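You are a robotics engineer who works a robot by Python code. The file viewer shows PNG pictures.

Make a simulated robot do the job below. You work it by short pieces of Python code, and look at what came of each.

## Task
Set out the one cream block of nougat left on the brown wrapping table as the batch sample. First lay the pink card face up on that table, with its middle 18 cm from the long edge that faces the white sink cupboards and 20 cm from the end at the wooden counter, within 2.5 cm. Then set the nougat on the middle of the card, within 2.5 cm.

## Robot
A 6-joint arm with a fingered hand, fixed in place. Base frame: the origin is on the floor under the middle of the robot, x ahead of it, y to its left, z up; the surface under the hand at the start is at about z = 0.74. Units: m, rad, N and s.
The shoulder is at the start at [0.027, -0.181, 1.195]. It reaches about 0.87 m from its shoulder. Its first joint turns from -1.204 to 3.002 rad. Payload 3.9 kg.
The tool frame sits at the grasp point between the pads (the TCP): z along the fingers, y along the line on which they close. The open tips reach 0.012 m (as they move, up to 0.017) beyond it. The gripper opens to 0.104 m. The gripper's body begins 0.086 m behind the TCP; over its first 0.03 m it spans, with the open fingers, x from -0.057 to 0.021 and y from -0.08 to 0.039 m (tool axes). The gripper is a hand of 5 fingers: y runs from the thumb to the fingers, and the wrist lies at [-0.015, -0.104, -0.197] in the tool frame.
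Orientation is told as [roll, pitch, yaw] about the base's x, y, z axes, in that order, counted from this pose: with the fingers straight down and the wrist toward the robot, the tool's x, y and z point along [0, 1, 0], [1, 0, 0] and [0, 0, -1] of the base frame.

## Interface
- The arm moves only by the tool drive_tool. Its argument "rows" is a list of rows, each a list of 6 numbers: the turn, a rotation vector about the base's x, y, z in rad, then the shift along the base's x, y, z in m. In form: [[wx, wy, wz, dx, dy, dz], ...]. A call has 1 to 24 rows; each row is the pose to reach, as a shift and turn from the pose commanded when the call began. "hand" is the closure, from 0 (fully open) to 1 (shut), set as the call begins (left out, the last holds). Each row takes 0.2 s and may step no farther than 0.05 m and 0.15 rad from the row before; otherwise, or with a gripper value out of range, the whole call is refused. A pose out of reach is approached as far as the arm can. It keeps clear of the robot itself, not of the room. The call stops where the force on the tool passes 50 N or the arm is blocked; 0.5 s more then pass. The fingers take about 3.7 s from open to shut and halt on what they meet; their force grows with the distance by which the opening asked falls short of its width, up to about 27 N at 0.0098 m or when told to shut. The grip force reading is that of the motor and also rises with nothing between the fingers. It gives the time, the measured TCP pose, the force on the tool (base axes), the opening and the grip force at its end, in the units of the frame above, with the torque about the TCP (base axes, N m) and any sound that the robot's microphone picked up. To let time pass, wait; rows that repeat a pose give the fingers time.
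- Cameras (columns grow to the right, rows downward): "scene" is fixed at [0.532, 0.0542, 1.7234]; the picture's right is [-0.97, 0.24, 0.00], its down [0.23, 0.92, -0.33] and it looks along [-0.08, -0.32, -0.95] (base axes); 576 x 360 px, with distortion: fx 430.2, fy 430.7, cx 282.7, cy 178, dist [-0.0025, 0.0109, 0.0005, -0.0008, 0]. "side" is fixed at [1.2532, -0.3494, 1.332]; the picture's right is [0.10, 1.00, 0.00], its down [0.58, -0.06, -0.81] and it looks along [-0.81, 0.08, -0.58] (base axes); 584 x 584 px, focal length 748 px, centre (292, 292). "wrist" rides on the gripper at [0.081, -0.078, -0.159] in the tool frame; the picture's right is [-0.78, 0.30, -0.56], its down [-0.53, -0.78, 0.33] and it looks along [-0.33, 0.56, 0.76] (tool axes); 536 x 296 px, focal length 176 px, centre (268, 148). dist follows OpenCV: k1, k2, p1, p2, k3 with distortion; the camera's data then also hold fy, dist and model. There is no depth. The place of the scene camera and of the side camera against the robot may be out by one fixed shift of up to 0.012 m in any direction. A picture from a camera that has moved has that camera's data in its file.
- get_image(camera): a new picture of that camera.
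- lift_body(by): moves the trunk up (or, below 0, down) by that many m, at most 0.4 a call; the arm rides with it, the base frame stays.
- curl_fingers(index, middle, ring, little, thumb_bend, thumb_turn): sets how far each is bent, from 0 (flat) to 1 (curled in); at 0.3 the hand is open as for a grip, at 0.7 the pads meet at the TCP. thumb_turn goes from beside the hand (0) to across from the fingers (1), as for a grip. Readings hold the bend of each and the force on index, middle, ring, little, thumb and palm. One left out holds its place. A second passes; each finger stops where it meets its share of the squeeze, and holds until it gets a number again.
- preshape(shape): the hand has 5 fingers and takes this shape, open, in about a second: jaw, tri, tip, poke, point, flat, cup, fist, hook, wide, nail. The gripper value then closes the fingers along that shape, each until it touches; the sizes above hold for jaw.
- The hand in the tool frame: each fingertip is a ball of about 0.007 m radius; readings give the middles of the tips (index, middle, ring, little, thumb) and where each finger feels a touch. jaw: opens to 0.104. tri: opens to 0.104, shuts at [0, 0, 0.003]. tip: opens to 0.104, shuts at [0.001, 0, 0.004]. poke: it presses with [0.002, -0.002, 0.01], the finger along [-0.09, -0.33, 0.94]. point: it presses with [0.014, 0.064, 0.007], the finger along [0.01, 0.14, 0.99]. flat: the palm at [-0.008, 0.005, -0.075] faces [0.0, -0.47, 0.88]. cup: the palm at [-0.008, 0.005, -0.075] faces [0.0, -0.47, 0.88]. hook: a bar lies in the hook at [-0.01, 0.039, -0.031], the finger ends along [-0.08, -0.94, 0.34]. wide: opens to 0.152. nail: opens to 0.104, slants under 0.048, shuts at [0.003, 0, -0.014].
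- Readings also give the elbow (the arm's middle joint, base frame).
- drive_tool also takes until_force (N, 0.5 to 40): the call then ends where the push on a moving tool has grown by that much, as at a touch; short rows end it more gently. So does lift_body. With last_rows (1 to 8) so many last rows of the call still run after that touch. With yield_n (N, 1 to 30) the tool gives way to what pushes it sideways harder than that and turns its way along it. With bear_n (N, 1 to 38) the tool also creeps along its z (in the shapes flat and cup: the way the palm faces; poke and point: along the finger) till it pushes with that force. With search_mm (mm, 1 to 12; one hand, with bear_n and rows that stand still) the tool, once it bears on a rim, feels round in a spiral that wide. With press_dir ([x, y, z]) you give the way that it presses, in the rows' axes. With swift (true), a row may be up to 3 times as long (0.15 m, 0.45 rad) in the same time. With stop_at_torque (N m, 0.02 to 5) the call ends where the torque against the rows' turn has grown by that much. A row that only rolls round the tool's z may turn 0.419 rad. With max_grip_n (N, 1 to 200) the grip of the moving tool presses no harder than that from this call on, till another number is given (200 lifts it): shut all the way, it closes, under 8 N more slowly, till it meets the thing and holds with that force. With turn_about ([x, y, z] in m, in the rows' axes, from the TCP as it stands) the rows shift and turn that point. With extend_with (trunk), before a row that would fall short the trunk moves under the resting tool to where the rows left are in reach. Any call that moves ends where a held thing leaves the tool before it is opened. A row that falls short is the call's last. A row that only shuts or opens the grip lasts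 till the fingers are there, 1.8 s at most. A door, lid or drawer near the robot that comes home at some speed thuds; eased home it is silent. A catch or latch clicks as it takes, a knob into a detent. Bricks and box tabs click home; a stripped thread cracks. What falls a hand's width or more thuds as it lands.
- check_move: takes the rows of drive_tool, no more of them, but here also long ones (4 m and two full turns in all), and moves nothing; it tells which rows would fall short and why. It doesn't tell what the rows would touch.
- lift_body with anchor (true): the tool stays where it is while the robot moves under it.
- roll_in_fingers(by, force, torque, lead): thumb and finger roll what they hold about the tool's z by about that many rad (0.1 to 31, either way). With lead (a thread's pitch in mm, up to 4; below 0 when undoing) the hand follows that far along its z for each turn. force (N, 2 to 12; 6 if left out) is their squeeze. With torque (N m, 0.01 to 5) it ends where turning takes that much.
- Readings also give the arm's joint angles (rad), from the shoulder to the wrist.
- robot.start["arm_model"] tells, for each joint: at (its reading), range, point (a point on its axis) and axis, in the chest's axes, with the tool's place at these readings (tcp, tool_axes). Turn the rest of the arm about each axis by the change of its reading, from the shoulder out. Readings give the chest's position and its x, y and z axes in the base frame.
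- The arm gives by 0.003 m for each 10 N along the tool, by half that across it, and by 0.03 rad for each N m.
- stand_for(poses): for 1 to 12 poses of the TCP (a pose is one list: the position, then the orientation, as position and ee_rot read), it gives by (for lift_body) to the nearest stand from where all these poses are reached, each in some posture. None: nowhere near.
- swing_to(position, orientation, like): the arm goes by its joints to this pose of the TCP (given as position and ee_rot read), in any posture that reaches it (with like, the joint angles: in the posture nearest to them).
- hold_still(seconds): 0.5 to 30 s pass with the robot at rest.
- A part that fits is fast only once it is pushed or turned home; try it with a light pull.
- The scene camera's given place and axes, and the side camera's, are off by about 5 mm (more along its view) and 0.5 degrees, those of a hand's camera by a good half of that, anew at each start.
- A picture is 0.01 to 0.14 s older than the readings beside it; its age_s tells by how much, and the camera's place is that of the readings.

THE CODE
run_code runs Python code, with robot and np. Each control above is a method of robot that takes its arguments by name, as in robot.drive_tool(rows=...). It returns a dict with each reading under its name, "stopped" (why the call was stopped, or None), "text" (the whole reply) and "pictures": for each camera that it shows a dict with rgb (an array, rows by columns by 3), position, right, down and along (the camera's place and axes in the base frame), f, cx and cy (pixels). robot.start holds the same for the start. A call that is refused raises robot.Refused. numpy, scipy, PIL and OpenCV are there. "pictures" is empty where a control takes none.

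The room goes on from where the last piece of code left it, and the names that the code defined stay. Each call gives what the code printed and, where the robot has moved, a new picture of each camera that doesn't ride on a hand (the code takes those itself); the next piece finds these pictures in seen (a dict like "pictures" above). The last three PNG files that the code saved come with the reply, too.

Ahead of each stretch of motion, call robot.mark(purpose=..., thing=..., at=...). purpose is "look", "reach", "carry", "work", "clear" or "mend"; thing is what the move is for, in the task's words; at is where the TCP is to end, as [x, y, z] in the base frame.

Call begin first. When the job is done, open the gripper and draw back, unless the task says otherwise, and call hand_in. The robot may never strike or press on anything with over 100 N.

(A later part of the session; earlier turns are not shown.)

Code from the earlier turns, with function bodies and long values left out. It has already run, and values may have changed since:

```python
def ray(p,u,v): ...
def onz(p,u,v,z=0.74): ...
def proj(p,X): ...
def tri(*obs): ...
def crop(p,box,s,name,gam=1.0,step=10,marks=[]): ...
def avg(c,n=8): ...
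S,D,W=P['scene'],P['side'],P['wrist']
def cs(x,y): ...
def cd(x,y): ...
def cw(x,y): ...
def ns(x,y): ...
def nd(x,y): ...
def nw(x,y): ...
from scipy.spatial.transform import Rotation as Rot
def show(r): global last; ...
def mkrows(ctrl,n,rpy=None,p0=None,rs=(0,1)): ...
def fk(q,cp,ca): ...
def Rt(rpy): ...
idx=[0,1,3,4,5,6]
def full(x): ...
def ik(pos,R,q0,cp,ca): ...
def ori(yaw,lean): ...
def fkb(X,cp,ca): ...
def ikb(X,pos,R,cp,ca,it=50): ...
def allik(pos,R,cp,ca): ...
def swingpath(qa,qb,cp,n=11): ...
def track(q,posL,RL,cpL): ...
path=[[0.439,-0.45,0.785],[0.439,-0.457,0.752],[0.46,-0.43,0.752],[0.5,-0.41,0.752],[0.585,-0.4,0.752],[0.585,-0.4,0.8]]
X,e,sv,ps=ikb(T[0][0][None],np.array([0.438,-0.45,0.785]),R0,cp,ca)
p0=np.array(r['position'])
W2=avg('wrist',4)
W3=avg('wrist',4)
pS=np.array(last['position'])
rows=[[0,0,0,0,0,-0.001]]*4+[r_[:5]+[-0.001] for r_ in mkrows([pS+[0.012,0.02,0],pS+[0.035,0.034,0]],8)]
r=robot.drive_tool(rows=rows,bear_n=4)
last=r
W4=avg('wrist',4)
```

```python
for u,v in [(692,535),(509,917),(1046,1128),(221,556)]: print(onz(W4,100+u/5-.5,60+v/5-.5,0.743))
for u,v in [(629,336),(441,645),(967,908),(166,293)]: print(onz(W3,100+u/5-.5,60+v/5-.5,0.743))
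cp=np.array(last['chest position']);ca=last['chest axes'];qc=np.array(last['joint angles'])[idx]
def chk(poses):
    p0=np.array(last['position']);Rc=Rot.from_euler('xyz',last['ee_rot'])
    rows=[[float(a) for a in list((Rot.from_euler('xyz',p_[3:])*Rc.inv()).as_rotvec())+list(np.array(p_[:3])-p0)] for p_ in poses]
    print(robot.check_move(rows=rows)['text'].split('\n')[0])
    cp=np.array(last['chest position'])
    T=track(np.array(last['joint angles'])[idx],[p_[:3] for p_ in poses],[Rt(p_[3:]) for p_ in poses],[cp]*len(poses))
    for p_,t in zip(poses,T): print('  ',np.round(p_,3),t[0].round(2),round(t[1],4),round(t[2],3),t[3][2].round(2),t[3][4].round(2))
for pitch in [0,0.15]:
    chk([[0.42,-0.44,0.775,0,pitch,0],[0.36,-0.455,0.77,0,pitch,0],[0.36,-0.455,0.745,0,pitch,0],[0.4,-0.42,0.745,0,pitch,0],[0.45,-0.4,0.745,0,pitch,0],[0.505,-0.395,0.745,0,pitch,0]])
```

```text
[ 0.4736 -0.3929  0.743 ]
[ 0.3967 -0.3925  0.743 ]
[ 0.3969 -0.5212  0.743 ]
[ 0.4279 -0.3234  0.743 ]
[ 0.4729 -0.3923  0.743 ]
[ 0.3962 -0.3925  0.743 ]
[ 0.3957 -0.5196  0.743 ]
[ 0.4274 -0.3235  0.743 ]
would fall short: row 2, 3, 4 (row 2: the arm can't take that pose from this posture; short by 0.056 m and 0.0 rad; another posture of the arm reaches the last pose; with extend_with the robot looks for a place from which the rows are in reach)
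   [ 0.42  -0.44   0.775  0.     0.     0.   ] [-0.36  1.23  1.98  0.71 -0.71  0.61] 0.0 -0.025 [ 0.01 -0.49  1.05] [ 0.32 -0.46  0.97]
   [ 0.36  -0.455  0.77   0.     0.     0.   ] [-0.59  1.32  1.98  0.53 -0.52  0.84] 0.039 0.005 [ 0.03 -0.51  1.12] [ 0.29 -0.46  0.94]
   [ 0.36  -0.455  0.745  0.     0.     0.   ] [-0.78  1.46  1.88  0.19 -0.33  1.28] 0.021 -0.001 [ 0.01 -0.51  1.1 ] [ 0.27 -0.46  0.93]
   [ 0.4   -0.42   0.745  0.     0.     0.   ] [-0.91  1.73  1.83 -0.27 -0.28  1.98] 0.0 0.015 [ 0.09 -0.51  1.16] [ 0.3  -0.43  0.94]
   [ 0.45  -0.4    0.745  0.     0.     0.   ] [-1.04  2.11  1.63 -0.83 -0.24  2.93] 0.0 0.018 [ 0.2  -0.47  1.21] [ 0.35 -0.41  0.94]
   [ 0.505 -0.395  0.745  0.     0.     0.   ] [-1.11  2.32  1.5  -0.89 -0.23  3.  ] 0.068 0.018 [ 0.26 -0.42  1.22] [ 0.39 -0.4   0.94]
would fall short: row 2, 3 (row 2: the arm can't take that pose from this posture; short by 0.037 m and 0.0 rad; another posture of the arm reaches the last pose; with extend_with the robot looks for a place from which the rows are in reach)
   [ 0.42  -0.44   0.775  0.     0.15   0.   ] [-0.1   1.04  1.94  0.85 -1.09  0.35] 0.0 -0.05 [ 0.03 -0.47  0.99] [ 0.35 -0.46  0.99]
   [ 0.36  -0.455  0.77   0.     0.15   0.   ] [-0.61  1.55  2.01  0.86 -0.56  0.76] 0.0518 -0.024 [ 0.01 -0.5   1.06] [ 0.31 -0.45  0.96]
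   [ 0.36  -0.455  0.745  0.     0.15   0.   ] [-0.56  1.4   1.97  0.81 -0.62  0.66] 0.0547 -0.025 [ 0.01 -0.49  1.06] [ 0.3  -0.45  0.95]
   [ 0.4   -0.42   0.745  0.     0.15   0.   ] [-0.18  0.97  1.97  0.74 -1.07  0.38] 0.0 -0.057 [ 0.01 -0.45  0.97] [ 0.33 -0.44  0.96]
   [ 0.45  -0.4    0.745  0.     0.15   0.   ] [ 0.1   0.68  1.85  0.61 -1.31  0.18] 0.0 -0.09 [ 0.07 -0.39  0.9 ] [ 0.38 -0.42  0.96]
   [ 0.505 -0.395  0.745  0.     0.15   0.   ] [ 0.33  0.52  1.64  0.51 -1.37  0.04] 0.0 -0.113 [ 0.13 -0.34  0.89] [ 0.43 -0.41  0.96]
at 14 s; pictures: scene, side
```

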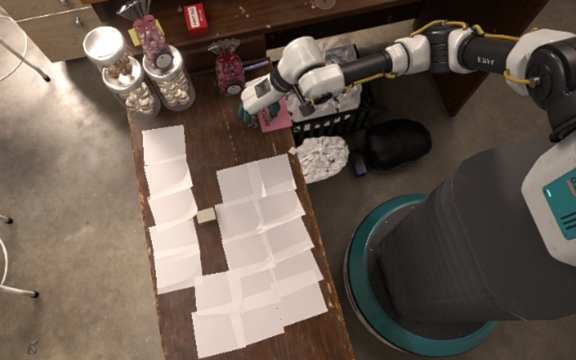

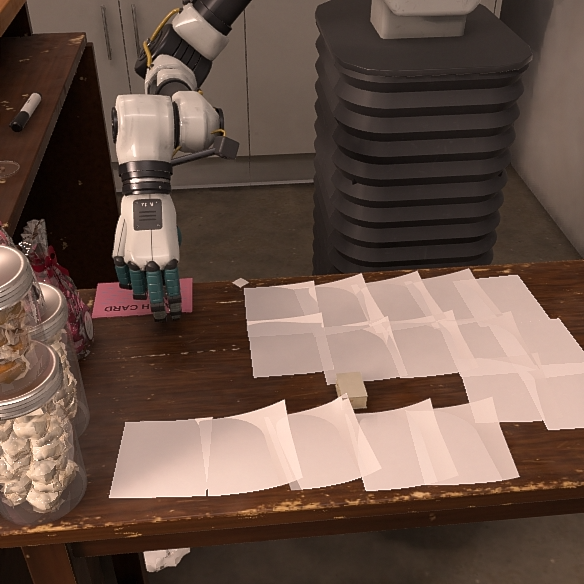

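```python
D1=avg('side',4);crop(D1,(70,250,270,350),7,'a.png',0.8)
crop(W4,(235,125,305,230),12,'b.png',0.6)
crop(W,(255,110,315,165),16,'c.png',0.6)
def chest(dz):
    k=-dz/0.031
    return cp+np.array([0.0088*k,0,-0.0325*k]),(Rot.from_euler('y',0.0284*k).as_matrix()@np.array(ca).T).T
tipT=np.array([0,0.08,0.0])
for dz in [0,0.04,0.08]:
  c_,a_=chest(dz)
  for pitch in [0,0.15]:
    print('dz',dz,'pitch',pitch)
    for yaw in [-1.2,-0.9,-0.6,-0.3,0,0.3,0.6]:
        R=Rt([0,pitch,yaw]);pos=np.array([0.448,-0.445,0.75])-R@tipT
        X,e,sv,ps=ikb(qc[None],pos,R,c_,a_,150)
        print('  ',yaw,X[0].round(2),e.round(4),sv.round(3),ps[0,2].round(2),ps[0,4].round(2))
```

```text
dz 0 pitch 0
   -1.2 [ 0.15  0.17  1.87 -0.43 -1.67  1.11] [0.] [-0.118] [ 0.08 -0.24  0.84] [ 0.37 -0.28  0.95]
   -0.9 [-0.02  0.35  2.03 -0.19 -1.54  0.98] [0.] [-0.094] [ 0.03 -0.29  0.85] [ 0.32 -0.31  0.95]
   -0.6 [-0.23  0.65  2.12  0.1  -1.31  0.96] [0.] [-0.066] [-0.02 -0.38  0.9 ] [ 0.29 -0.35  0.95]
   -0.3 [-0.55  1.16  2.1   0.27 -0.84  1.16] [0.] [-0.018] [-0.02 -0.48  1.04] [ 0.27 -0.4   0.95]
   0 [-0.64  1.33  1.98  0.5  -0.47  0.86] [0.0192] [0.004] [ 0.03 -0.51  1.12] [ 0.27 -0.45  0.93]
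   0.3 [-0.48  1.35  1.85  1.25 -0.46 -0.03] [0.0318] [0.005] [ 0.06 -0.51  1.14] [ 0.3  -0.51  0.94]
   0.6 [-0.42  1.49  1.68  1.99 -0.55 -0.88] [0.] [-0.019] [ 0.05 -0.51  1.12] [ 0.3  -0.56  0.95]
dz 0 pitch 0.15
   -1.2 [ 0.2   0.28  1.9  -0.19 -1.81  1.13] [0.] [-0.103] [ 0.1  -0.27  0.85] [ 0.38 -0.31  0.97]
   -0.9 [ 0.04  0.45  2.04  0.05 -1.69  1.  ] [0.] [-0.081] [ 0.05 -0.33  0.86] [ 0.34 -0.33  0.97]
   -0.6 [-0.14  0.75  2.11  0.33 -1.45  0.95] [0.] [-0.057] [ 0.01 -0.41  0.92] [ 0.31 -0.37  0.97]
   -0.3 [-0.43  1.21  2.11  0.57 -0.98  1.01] [0.] [-0.017] [ 0.   -0.49  1.05] [ 0.3  -0.41  0.97]
   0 [-0.88  1.82  2.    0.68 -0.27  1.16] [0.0137] [-0.007] [ 0.02 -0.51  1.09] [ 0.31 -0.46  0.97]
   0.3 [-0.35  1.33  1.91  1.25 -0.74 -0.01] [0.0241] [0.017] [ 0.07 -0.51  1.16] [ 0.32 -0.5   0.97]
   0.6 [-0.27  1.38  1.74  1.6  -0.8  -0.57] [0.] [-0.026] [ 0.04 -0.51  1.09] [ 0.33 -0.54  0.97]
dz 0.04 pitch 0
   -1.2 [ 0.11  0.15  1.72 -0.45 -1.53  1.17] [0.] [-0.132] [ 0.07 -0.23  0.88] [ 0.37 -0.28  0.95]
   -0.9 [-0.05  0.29  1.88 -0.24 -1.4   0.98] [0.] [-0.116] [ 0.02 -0.27  0.89] [ 0.32 -0.31  0.95]
   -0.6 [-0.2   0.51  1.97  0.02 -1.21  0.86] [0.] [-0.097] [-0.02 -0.34  0.92] [ 0.29 -0.35  0.95]
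   -0.3 [-0.36  0.79  1.97  0.29 -0.93  0.75] [0.] [-0.074] [-0.04 -0.42  0.98] [ 0.27 -0.4   0.95]
   0 [-0.47  1.05  1.9   0.61 -0.63  0.5 ] [0.] [-0.05] [-0.03 -0.47  1.05] [ 0.26 -0.46  0.95]
   0.3 [-0.43  1.19  1.79  1.19 -0.53 -0.15] [0.] [-0.047] [-0.01 -0.49  1.08] [ 0.28 -0.51  0.95]
   0.6 [-0.17  1.12  1.56  1.6  -0.84 -0.84] [0.] [-0.062] [ 0.02 -0.48  1.06] [ 0.3  -0.56  0.95]
dz 0.04 pitch 0.15
   -1.2 [ 0.16  0.24  1.76 -0.22 -1.67  1.15] [0.] [-0.121] [ 0.08 -0.26  0.89] [ 0.38 -0.31  0.97]
   -0.9 [ 0.02  0.38  1.89 -0.03 -1.56  0.97] [0.] [-0.104] [ 0.04 -0.3   0.9 ] [ 0.34 -0.33  0.97]
   -0.6 [-0.12  0.58  1.97  0.22 -1.38  0.82] [0.] [-0.086] [ 0.   -0.36  0.93] [ 0.31 -0.37  0.97]
   -0.3 [-0.25  0.83  1.97  0.48 -1.14  0.66] [0.] [-0.069] [-0.02 -0.42  0.98] [ 0.3  -0.41  0.97]
   0 [-0.33  1.04  1.91  0.77 -0.9   0.38] [0.] [-0.054] [-0.01 -0.47  1.04] [ 0.3  -0.46  0.97]
   0.3 [-0.28  1.12  1.8   1.12 -0.84 -0.12] [0.] [-0.052] [ 0.   -0.48  1.06] [ 0.31 -0.5   0.97]
   0.6 [-0.08  1.06  1.61  1.36 -1.04 -0.66] [0.] [-0.063] [ 0.03 -0.47  1.04] [ 0.33 -0.54  0.97]
dz 0.08 pitch 0
   -1.2 [ 0.09  0.13  1.56 -0.48 -1.4   1.23] [0.] [-0.135] [ 0.07 -0.22  0.92] [ 0.37 -0.28  0.95]
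   -0.9 [-0.06  0.24  1.71 -0.29 -1.26  1.  ] [0.] [-0.13] [ 0.02 -0.26  0.93] [ 0.32 -0.31  0.95]
   -0.6 [-0.19  0.41  1.8  -0.04 -1.09  0.8 ] [0.] [-0.122] [-0.02 -0.31  0.95] [ 0.29 -0.35  0.95]
   -0.3 [-0.29  0.62  1.82  0.26 -0.9   0.58] [0.] [-0.11] [-0.04 -0.37  0.98] [ 0.27 -0.4   0.95]
   0 [-0.33  0.81  1.76  0.64 -0.72  0.21] [0.] [-0.088] [-0.04 -0.42  1.03] [ 0.26 -0.46  0.95]
   0.3 [-0.26  0.93  1.64  1.14 -0.71 -0.37] [0.] [-0.074] [-0.01 -0.45  1.05] [ 0.28 -0.51  0.95]
   0.6 [-0.05  0.92  1.4   1.46 -0.96 -0.95] [0.] [-0.075] [ 0.03 -0.44  1.05] [ 0.3  -0.56  0.95]
dz 0.08 pitch 0.15
   -1.2 [ 0.13  0.21  1.6  -0.25 -1.53  1.18] [0.] [-0.134] [ 0.08 -0.25  0.93] [ 0.38 -0.31  0.97]
   -0.9 [ 0.01  0.32  1.73 -0.08 -1.42  0.95] [0.] [-0.124] [ 0.04 -0.28  0.93] [ 0.34 -0.33  0.97]
   -0.6 [-0.11  0.48  1.81  0.14 -1.28  0.74] [0.] [-0.112] [ 0.   -0.33  0.95] [ 0.31 -0.37  0.97]
   -0.3 [-0.19  0.66  1.82  0.41 -1.12  0.51] [0.] [-0.1] [-0.01 -0.38  0.99] [ 0.3  -0.41  0.97]
   0 [-0.22  0.81  1.76  0.71 -0.98  0.17] [0.] [-0.09] [-0.01 -0.42  1.02] [ 0.3  -0.46  0.97]
   0.3 [-0.16  0.89  1.65  1.02 -0.96 -0.29] [0.] [-0.083] [ 0.   -0.44  1.04] [ 0.31 -0.5   0.97]
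   0.6 [ 0.01  0.88  1.45  1.23 -1.12 -0.79] [0.] [-0.079] [ 0.04 -0.44  1.04] [ 0.33 -0.54  0.97]
at 14 s; pictures: a.png, b.png, c.png
```

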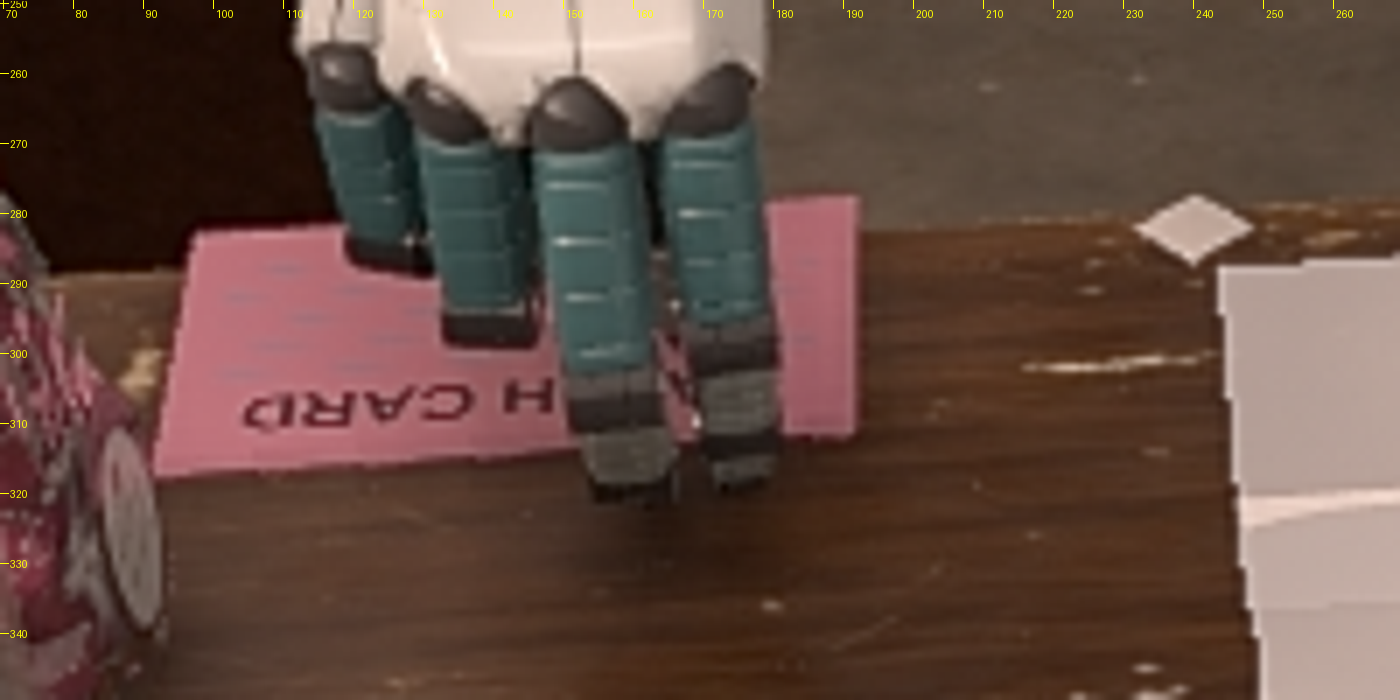

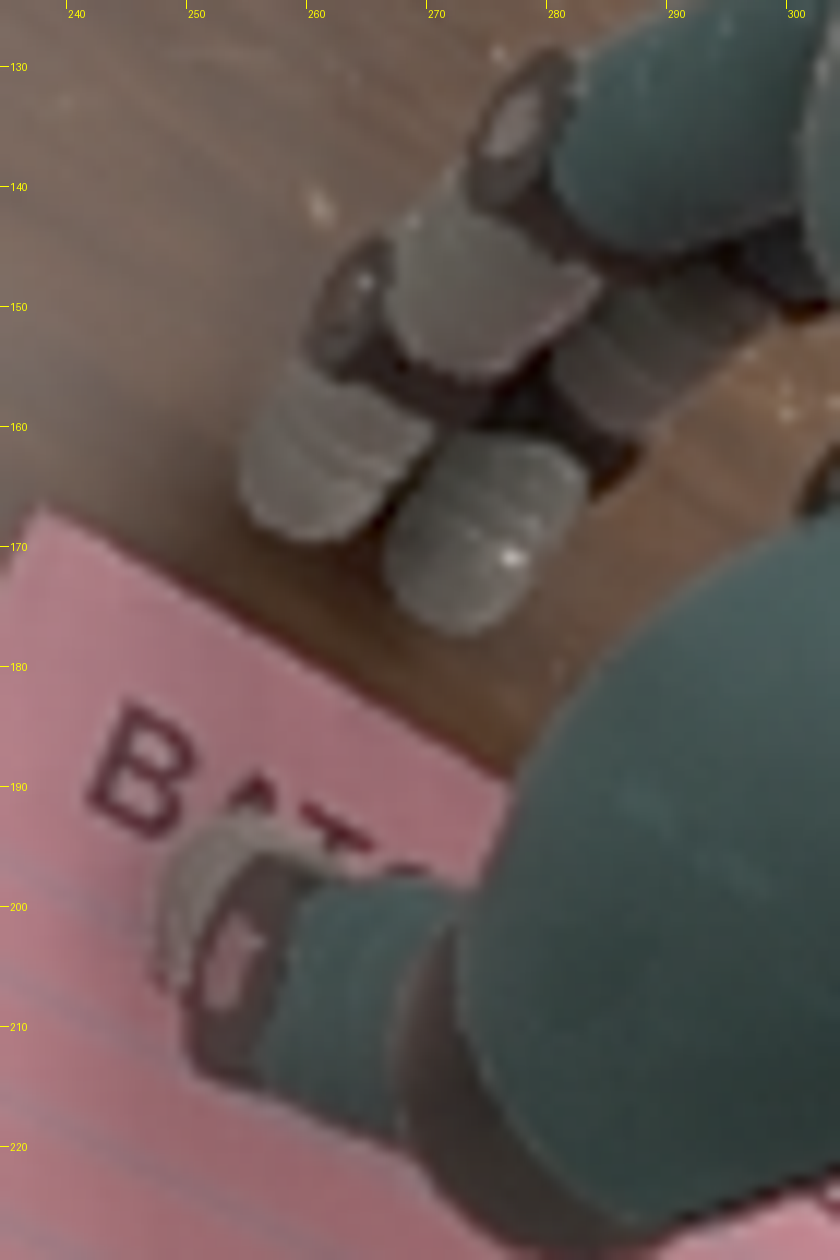

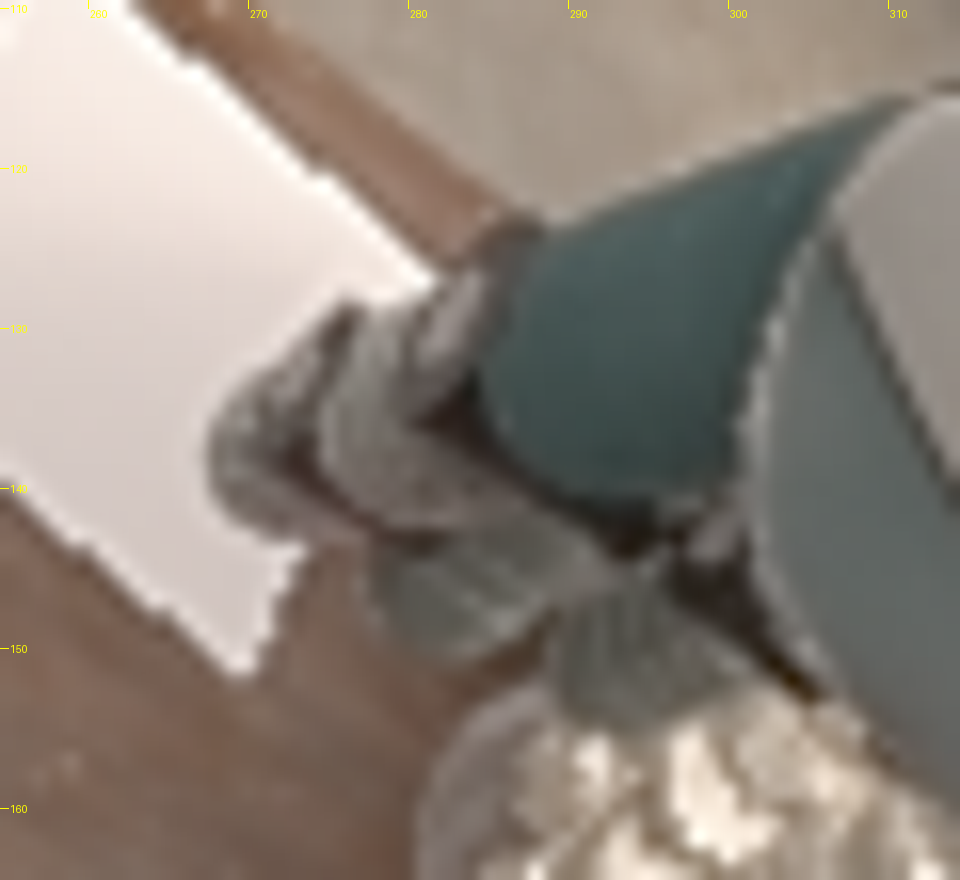

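```python
yw=-0.7
poses=[[0.43,-0.41,0.775,0,0,-0.35],[0.38,-0.397,0.772,0,0,yw],[0.38,-0.397,0.745,0,0,yw],[0.415,-0.36,0.745,0,0,yw],[0.47,-0.34,0.745,0,0,yw],[0.53,-0.337,0.745,0,0,yw],[0.53,-0.337,0.79,0,0,yw]]
chk(poses)
p0=np.array(last['position'])
rows=mkrows([p0+[0,0,0.03],[0.42,-0.405,0.778],[0.38,-0.397,0.772]],11,[0,0,yw],rs=(0.1,0.9))
t=robot.check_move(rows=rows)['text'];print(t)
```

```text
every row is in reach
   [ 0.43  -0.41   0.775  0.     0.    -0.35 ] [-0.1   0.77  2.04  0.35 -1.22  0.72] 0.0 -0.066 [ 0.02 -0.41  0.92] [ 0.33 -0.39  0.97]
   [ 0.38  -0.397  0.772  0.     0.    -0.7  ] [-0.19  0.63  2.17  0.07 -1.45  1.02] 0.0 -0.06 [-0.01 -0.38  0.9 ] [ 0.29 -0.34  0.97]
   [ 0.38  -0.397  0.745  0.     0.    -0.7  ] [-0.19  0.56  2.1   0.01 -1.37  0.98] 0.0 -0.075 [-0.01 -0.36  0.88] [ 0.29 -0.34  0.94]
   [ 0.415 -0.36   0.745  0.     0.    -0.7  ] [-0.01  0.31  2.02 -0.15 -1.45  0.79] 0.0 -0.099 [ 0.03 -0.28  0.85] [ 0.33 -0.3   0.94]
   [ 0.47  -0.34   0.745  0.     0.    -0.7  ] [ 0.18  0.17  1.85 -0.24 -1.44  0.7 ] 0.0 -0.122 [ 0.09 -0.24  0.84] [ 0.38 -0.28  0.94]
   [ 0.53  -0.337  0.745  0.     0.    -0.7  ] [ 0.36  0.13  1.62 -0.28 -1.38  0.68] 0.0 -0.136 [ 0.15 -0.22  0.85] [ 0.44 -0.28  0.94]
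   [ 0.53  -0.337  0.79   0.     0.    -0.7  ] [ 0.41  0.14  1.71 -0.26 -1.51  0.64] 0.0 -0.132 [ 0.16 -0.23  0.86] [ 0.44 -0.28  0.99]
every row is in reach
fingertips at the last pose, as now bent (base frame): [[0.401, -0.403, 0.766], [0.389, -0.417, 0.766], [0.359, -0.412, 0.825], [0.351, -0.42, 0.832], [0.364, -0.384, 0.767]]
at 14 s; pictures: scene, side
```

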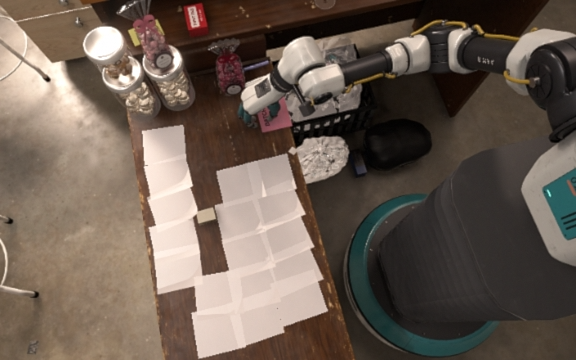

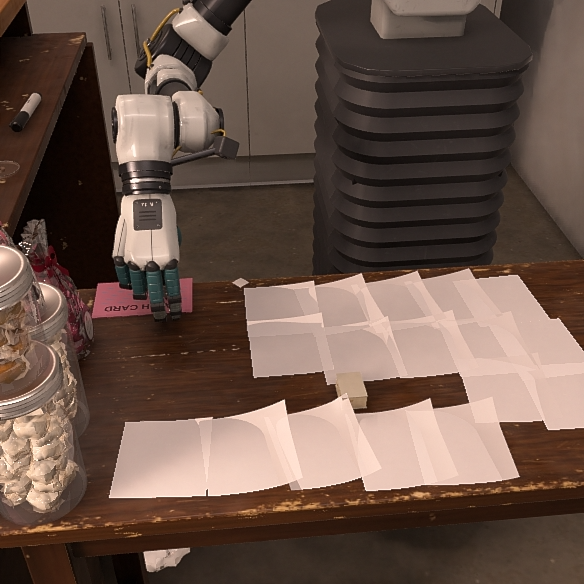

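```python
robot.mark(purpose='mend',thing='pink card',at=[0.38,-0.397,0.747])
r=robot.drive_tool(rows=rows,hand=0.25);last=r;print(r['stopped'],r['position'],r['fingertips'])
r=robot.curl_fingers(index=0.15,middle=0.15,thumb_bend=0.15,thumb_turn=0.2);last=r;print(r['text'])
W5=avg('wrist',4)
crop(W5,(100,40,380,276),5,'a.png',0.8,20)
D1=avg('side',4);crop(D1,(70,170,320,350),6,'b.png',0.8)
```

```text
None [0.3804, -0.3987, 0.7725] [[0.0088, 0.0458, 0.0044], [-0.0089, 0.0461, 0.0038], [-0.0257, -0.0067, -0.055], [-0.0359, -0.0077, -0.0628], [-0.0004, -0.0465, 0.004]]
t: 18.0
position: [0.3804, -0.3987, 0.7725]
ee_rot: [0.001, 0.004, -0.701]
ft_force: [-0.4, 0.9, 0.3]
mean force: [0.15, -0.07, -0.02]
ft_torque: [-0.01, -0.04, -0.04]
width: 0.1391
gripper_force: 0.0
shape: fingers
bend: [0.14, 0.15, 0.95, 0.96, 0.26, 0.72]
finger forces: [0.0, 0.1, 0.0, 0.0, 0.1, 0.1]
fingertips: [[0.0093, 0.0787, -0.008], [-0.0112, 0.0836, -0.0012], [-0.0257, -0.0067, -0.055], [-0.0359, -0.0077, -0.0628], [0.0446, -0.0699, -0.0107]]
joint angles: [-0.178, 0.623, 0.0, 2.176, 0.063, -1.459, 1.016]
elbow: [-0.0087, -0.3726, 0.8949]
trunk travel left (down, up): [-0.27, 0.188]
chest position: [-0.0041, -0.0036, 1.1647]
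chest axes: [[0.9956, 0.0003, -0.0936], [0.0, 1.0, 0.0032], [0.0936, -0.0032, 0.9956]]
at 18 s; pictures: scene, side, a.png, b.png
```

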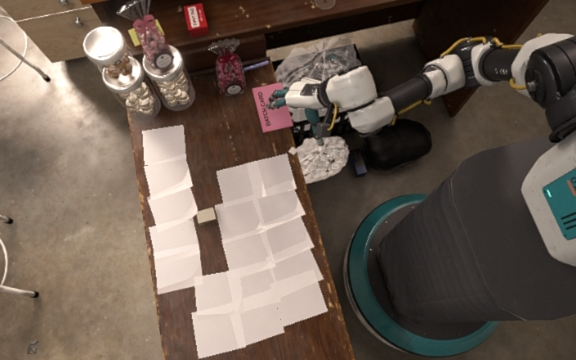

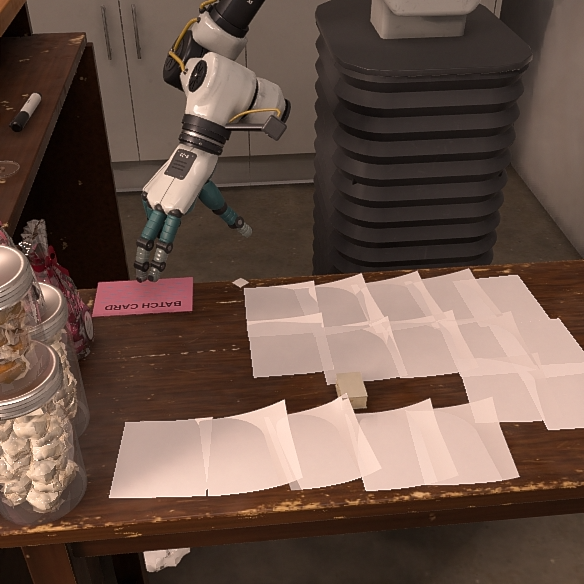

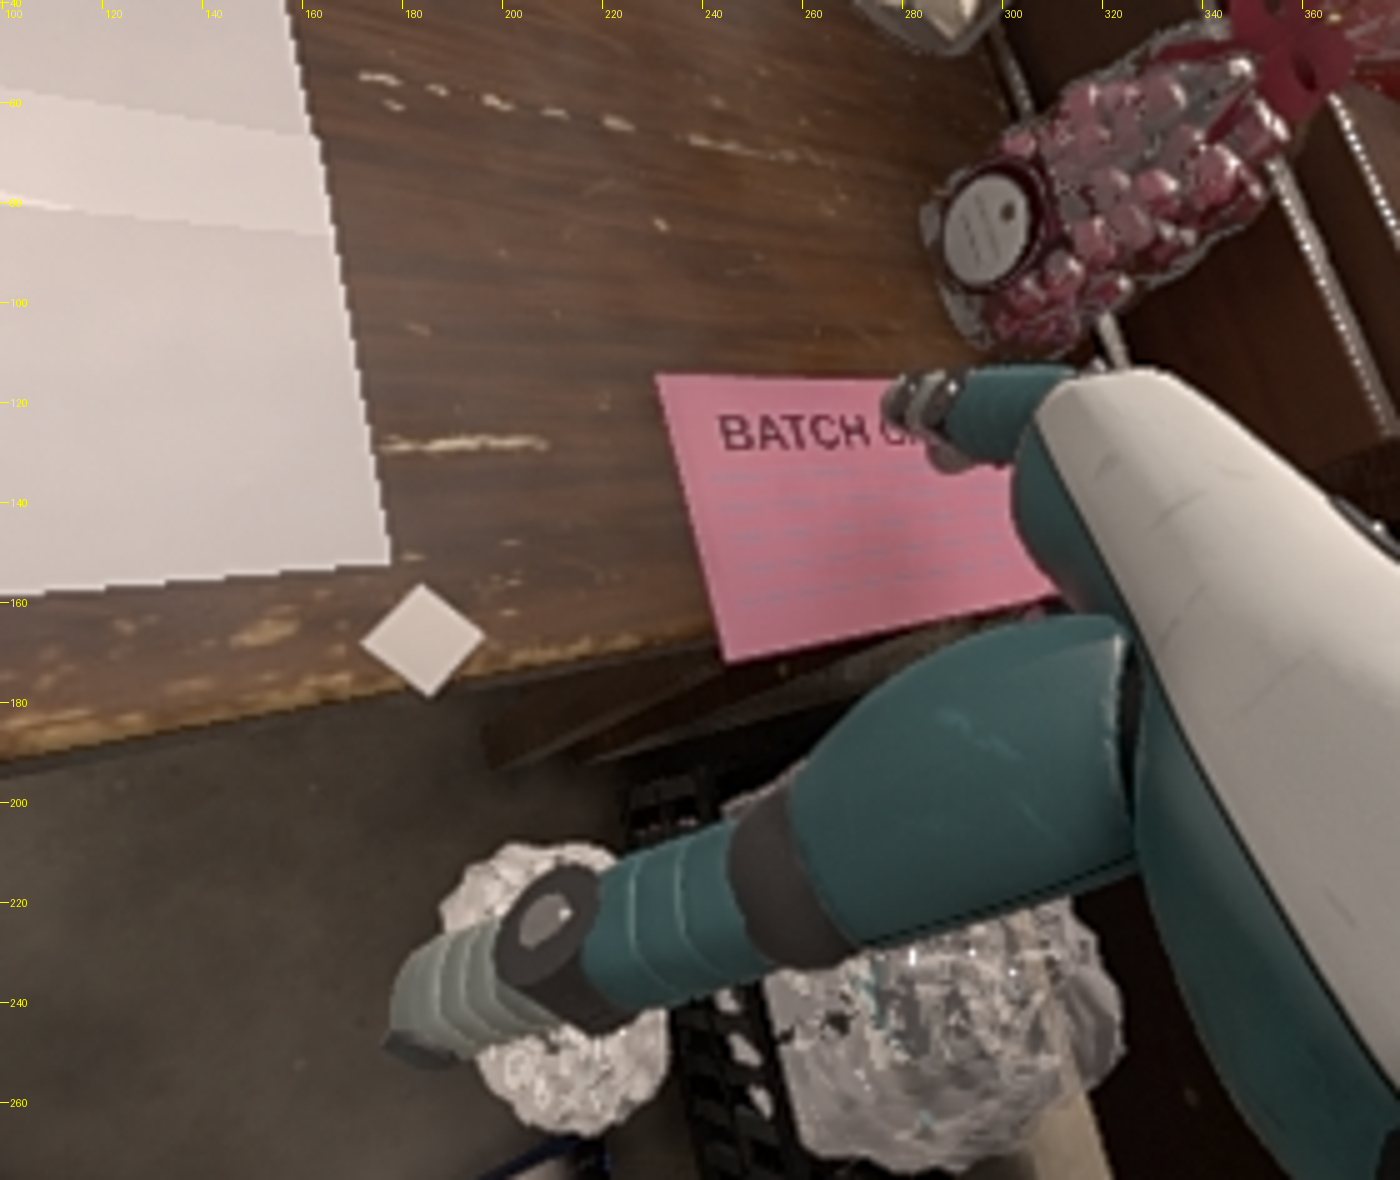

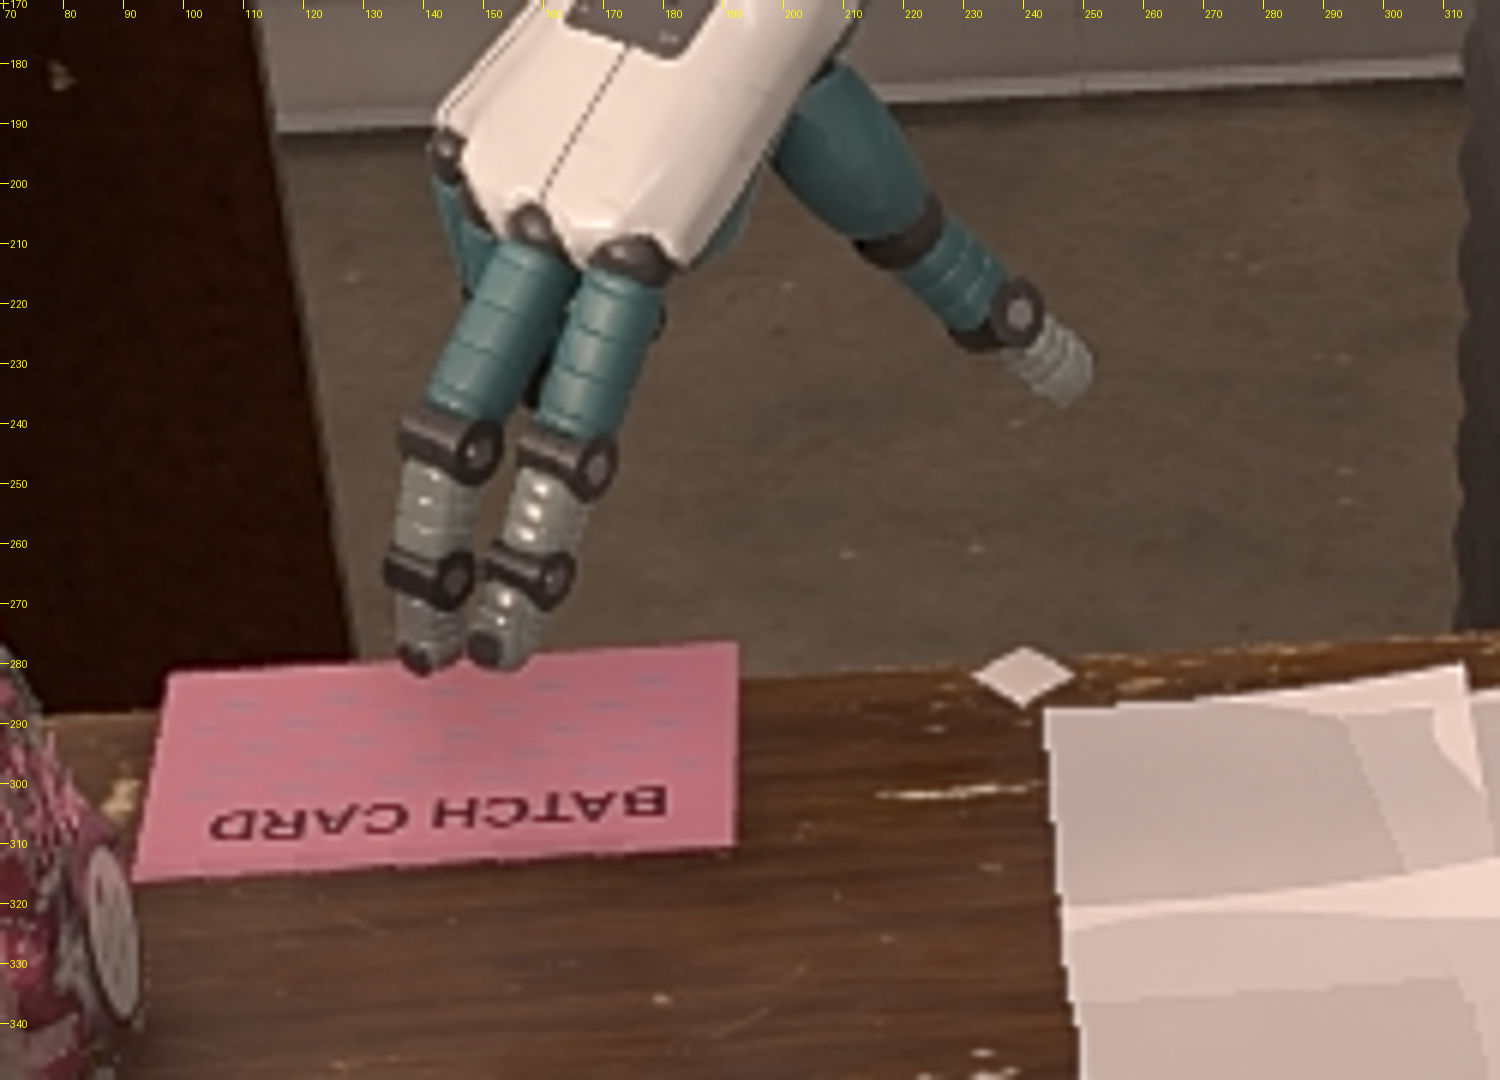

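```python
r=robot.curl_fingers(middle=0.07,thumb_bend=0.15,thumb_turn=0.2);last=r;print(r['text'])
D1=avg('side',4);crop(D1,(70,170,320,350),6,'b.png',0.8)
def tipsW(r): return np.array(r['position'])+np.array(r['fingertips'])@Rt(r['ee_rot']).T
print(tipsW(r))
```

```text
t: 19.4
position: [0.3804, -0.3987, 0.7725]
ee_rot: [0.001, 0.004, -0.701]
ft_force: [0.1, -0.3, -0.3]
mean force: [-0.02, -0.17, -0.11]
ft_torque: [0.0, 0.0, -0.01]
width: 0.1497
gripper_force: 0.2
shape: fingers
bend: [0.14, 0.07, 0.95, 0.96, 0.19, 0.37]
finger forces: [0.1, 0.0, 0.1, 0.1, 0.0, 0.0]
fingertips: [[0.0093, 0.0787, -0.008], [-0.0103, 0.0974, -0.0108], [-0.0257, -0.0067, -0.055], [-0.0359, -0.0077, -0.0628], [0.0885, -0.0612, -0.0429]]
joint angles: [-0.178, 0.623, 0.0, 2.176, 0.063, -1.459, 1.016]
elbow: [-0.0087, -0.3726, 0.8949]
trunk travel left (down, up): [-0.27, 0.188]
chest position: [-0.0041, -0.0036, 1.1647]
chest axes: [[0.9956, 0.0003, -0.0936], [0.0, 1.0, 0.0032], [0.0936, -0.0032, 0.9956]]
[[ 0.4466 -0.4424  0.7802]
 [ 0.4482 -0.4694  0.7829]
 [ 0.3588 -0.4142  0.8275]
 [ 0.3515 -0.4214  0.8353]
 [ 0.3908 -0.2917  0.8157]]
at 19 s; pictures: scene, side, b.png
```

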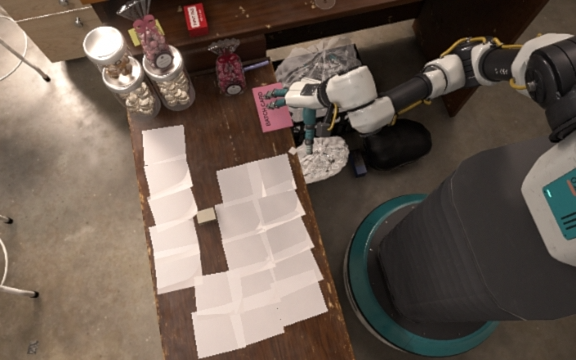

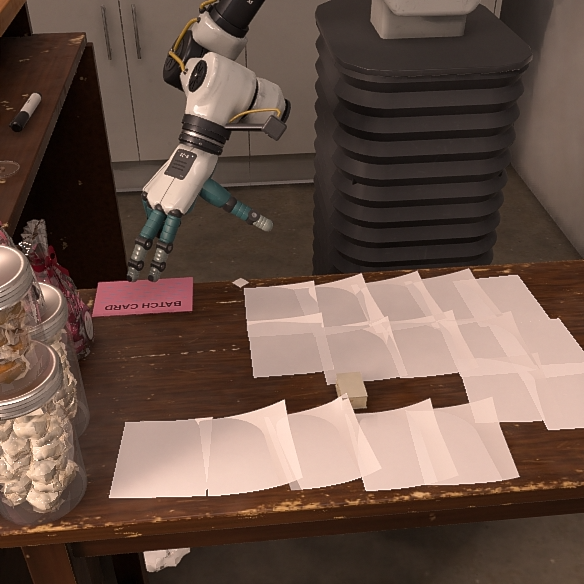

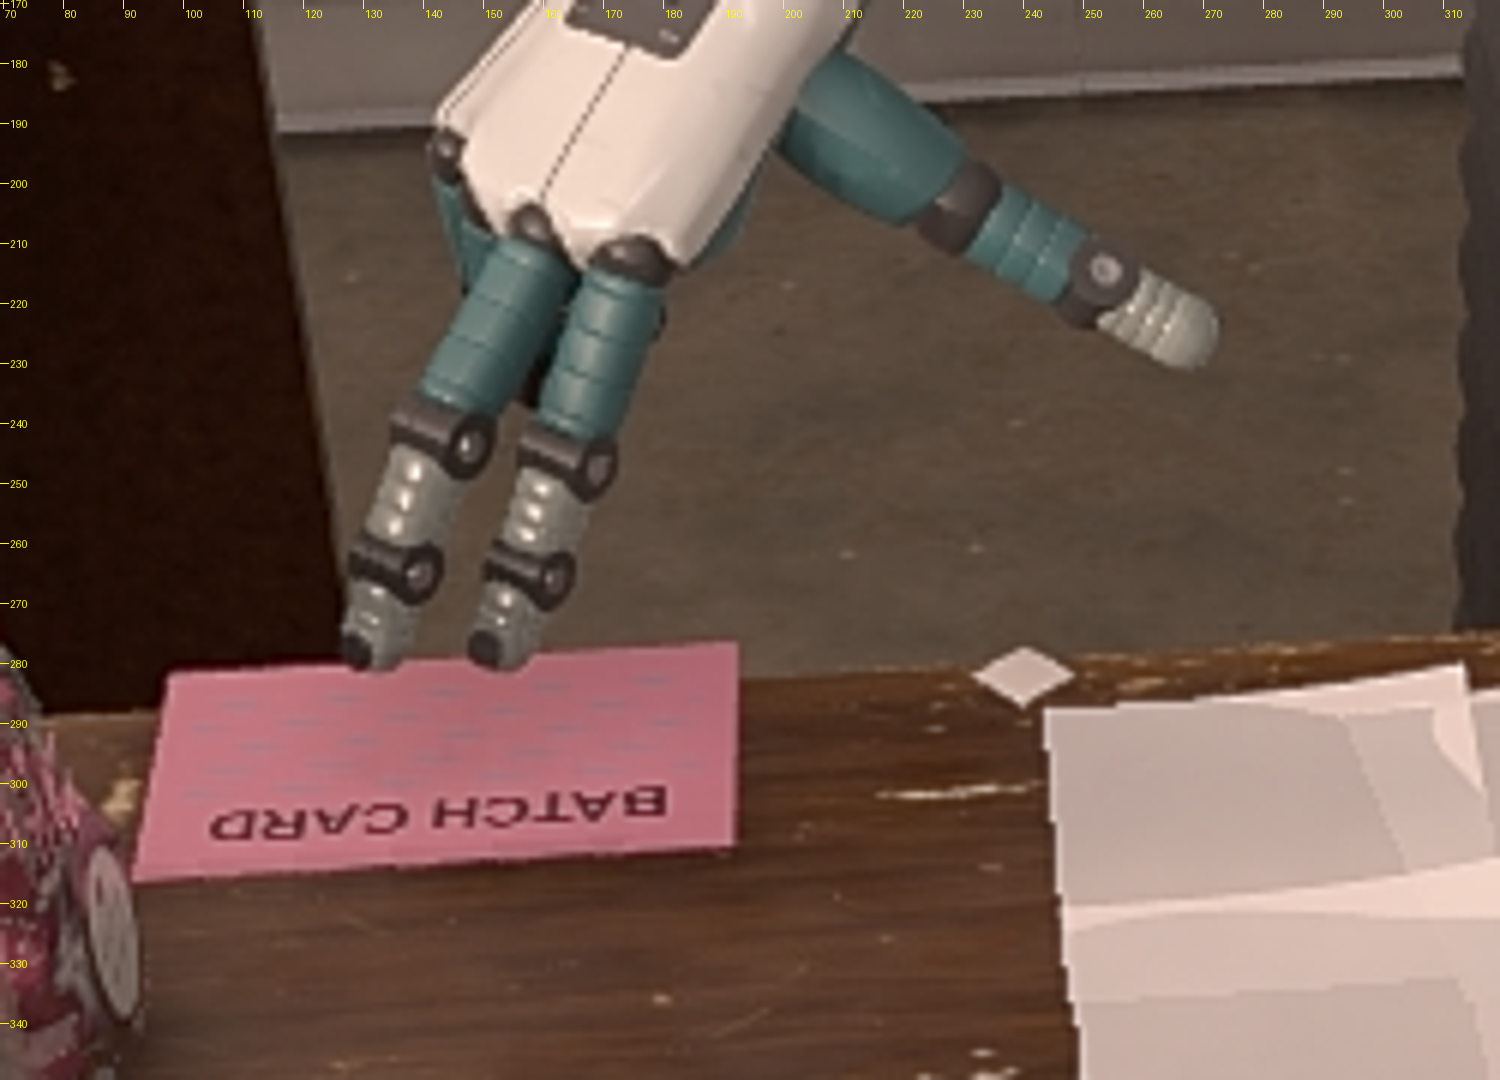

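```python
p0=np.array(last['position']);mid=tipsW(last)[:2].mean(0)
def row_about(w,sh): 
    w=np.array(w,float);return [float(a) for a in list(w)+list(mid+np.array(sh)+Rot.from_rotvec(w).apply(p0-mid)-p0)]
rows=[row_about([0.095*s,0,0],[-0.006*s,0,-0.026*s]) for s in (0.2,0.4,0.6,0.8,1)]+[row_about([0.095,0,0],[-0.006,0,-0.026-0.0015*i]) for i in range(1,10)]
t=robot.check_move(rows=rows)['text'];print(t)
assert t.startswith('every')
robot.mark(purpose='reach',thing='pink card',at=[float(a) for a in p0+np.array(rows[-5][3:])])
r=robot.drive_tool(rows=rows,until_force=2.5);last=r;print(r['text']);print(tipsW(r))
```

```text
every row is in reach
fingertips at the last pose, as now bent (base frame): [[0.441, -0.442, 0.74], [0.441, -0.469, 0.741], [0.353, -0.417, 0.79], [0.345, -0.425, 0.796], [0.385, -0.295, 0.789]]
t: 22.2
position: [0.3746, -0.3967, 0.7433]
ee_rot: [0.069, 0.055, -0.7]
ft_force: [1.5, -1.3, 1.0]
ft_torque: [-0.08, -0.13, 0.0]
width: 0.155
gripper_force: 1.0
shape: fingers
bend: [0.12, 0.07, 0.95, 0.96, 0.21, 0.2]
finger forces: [0.1, 1.4, 0.0, 0.0, 0.0, 0.0]
fingertips: [[0.0086, 0.0817, -0.01], [-0.0115, 0.0961, -0.0099], [-0.0257, -0.0067, -0.055], [-0.0359, -0.0077, -0.0628], [0.1, -0.0531, -0.0596]]
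touch: [-, [-0.0106, 0.0961, -0.0052], -, -, -]
joint angles: [-0.244, 0.675, 0.0, 2.133, 0.15, -1.337, 1.098]
elbow: [-0.0209, -0.3887, 0.9089]
joints allow a turn about the tool's z of: [1.047, -0.698]
trunk travel left (down, up): [-0.27, 0.188]
chest position: [-0.0043, -0.0038, 1.1647]
chest axes: [[0.9956, 0.0003, -0.0935], [0.0, 1.0, 0.0033], [0.0935, -0.0033, 0.9956]]
stopped in row 12: the force on the tool changed by as much as was asked; the commanded pose now lies on the row's line, as far along as the tool got
[[ 0.4425 -0.4436  0.7494]
 [ 0.4405 -0.4681  0.7471]
 [ 0.3528 -0.4168  0.7967]
 [ 0.3454 -0.4246  0.8038]
 [ 0.3985 -0.2917  0.8125]]
at 22 s; pictures: scene, side
```

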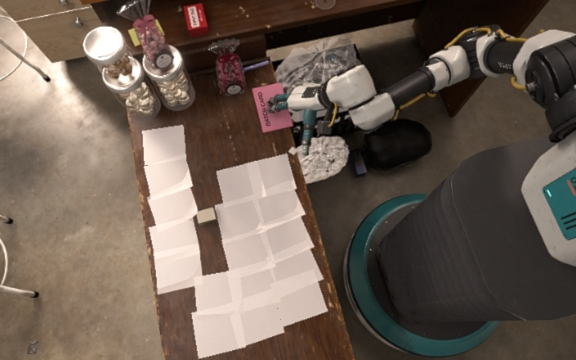

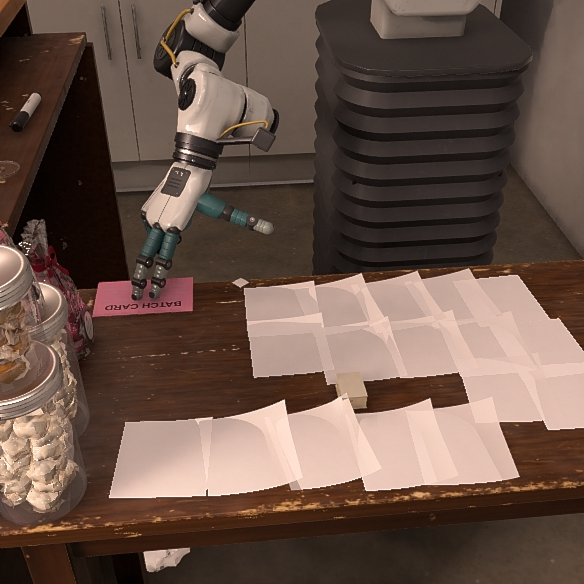

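```python
robot.mark(purpose='carry',thing='pink card',at=[0.524,-0.337,0.743])
pS=np.array(last['position'])
rows=[[0,0,0,0,0,-0.001]]*2+[r_[:5]+[-0.001] for r_ in mkrows([pS+[0.01,0.018,0],pS+[0.026,0.03,0]],8)]
r=robot.drive_tool(rows=rows,bear_n=3,press_dir=[0,0,-1]);last=r;print(r['text']);print(tipsW(r))
W6=avg('wrist',4)
crop(W6,(100,40,380,276),5,'a.png',0.8,20)
D1=avg('side',4);crop(D1,(70,220,320,400),6,'b.png',0.8)
```

```text
t: 24.8
position: [0.4001, -0.3684, 0.7444]
ee_rot: [0.068, 0.055, -0.701]
ft_force: [-0.7, -1.1, 2.5]
ft_torque: [-0.15, -0.2, -0.09]
width: 0.1541
gripper_force: 1.8
shape: fingers
bend: [0.14, 0.07, 0.95, 0.96, 0.21, 0.2]
finger forces: [0.3, 2.4, 0.0, 0.0, 0.1, 0.0]
fingertips: [[0.009, 0.0796, -0.0089], [-0.0113, 0.0972, -0.0098], [-0.0257, -0.0067, -0.055], [-0.0359, -0.0077, -0.0628], [0.1, -0.0531, -0.0596]]
touch: [[0.0075, 0.081, -0.0026], [-0.0116, 0.0972, -0.0046], -, -, -]
joint angles: [-0.086, 0.438, 0.0, 2.086, 0.021, -1.44, 0.909]
elbow: [0.0093, -0.3212, 0.8605]
joints allow a turn about the tool's z of: [1.047, -2.618]
trunk travel left (down, up): [-0.27, 0.188]
chest position: [-0.0043, -0.0032, 1.1647]
chest axes: [[0.9956, 0.0003, -0.0934], [0.0, 1.0, 0.0028], [0.0934, -0.0028, 0.9956]]
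[[ 0.4666 -0.4136  0.7495]
 [ 0.4669 -0.4404  0.7481]
 [ 0.3783 -0.3884  0.7978]
 [ 0.3709 -0.3962  0.8049]
 [ 0.4241 -0.2634  0.8135]]
at 25 s; pictures: scene, side, a.png, b.png
```

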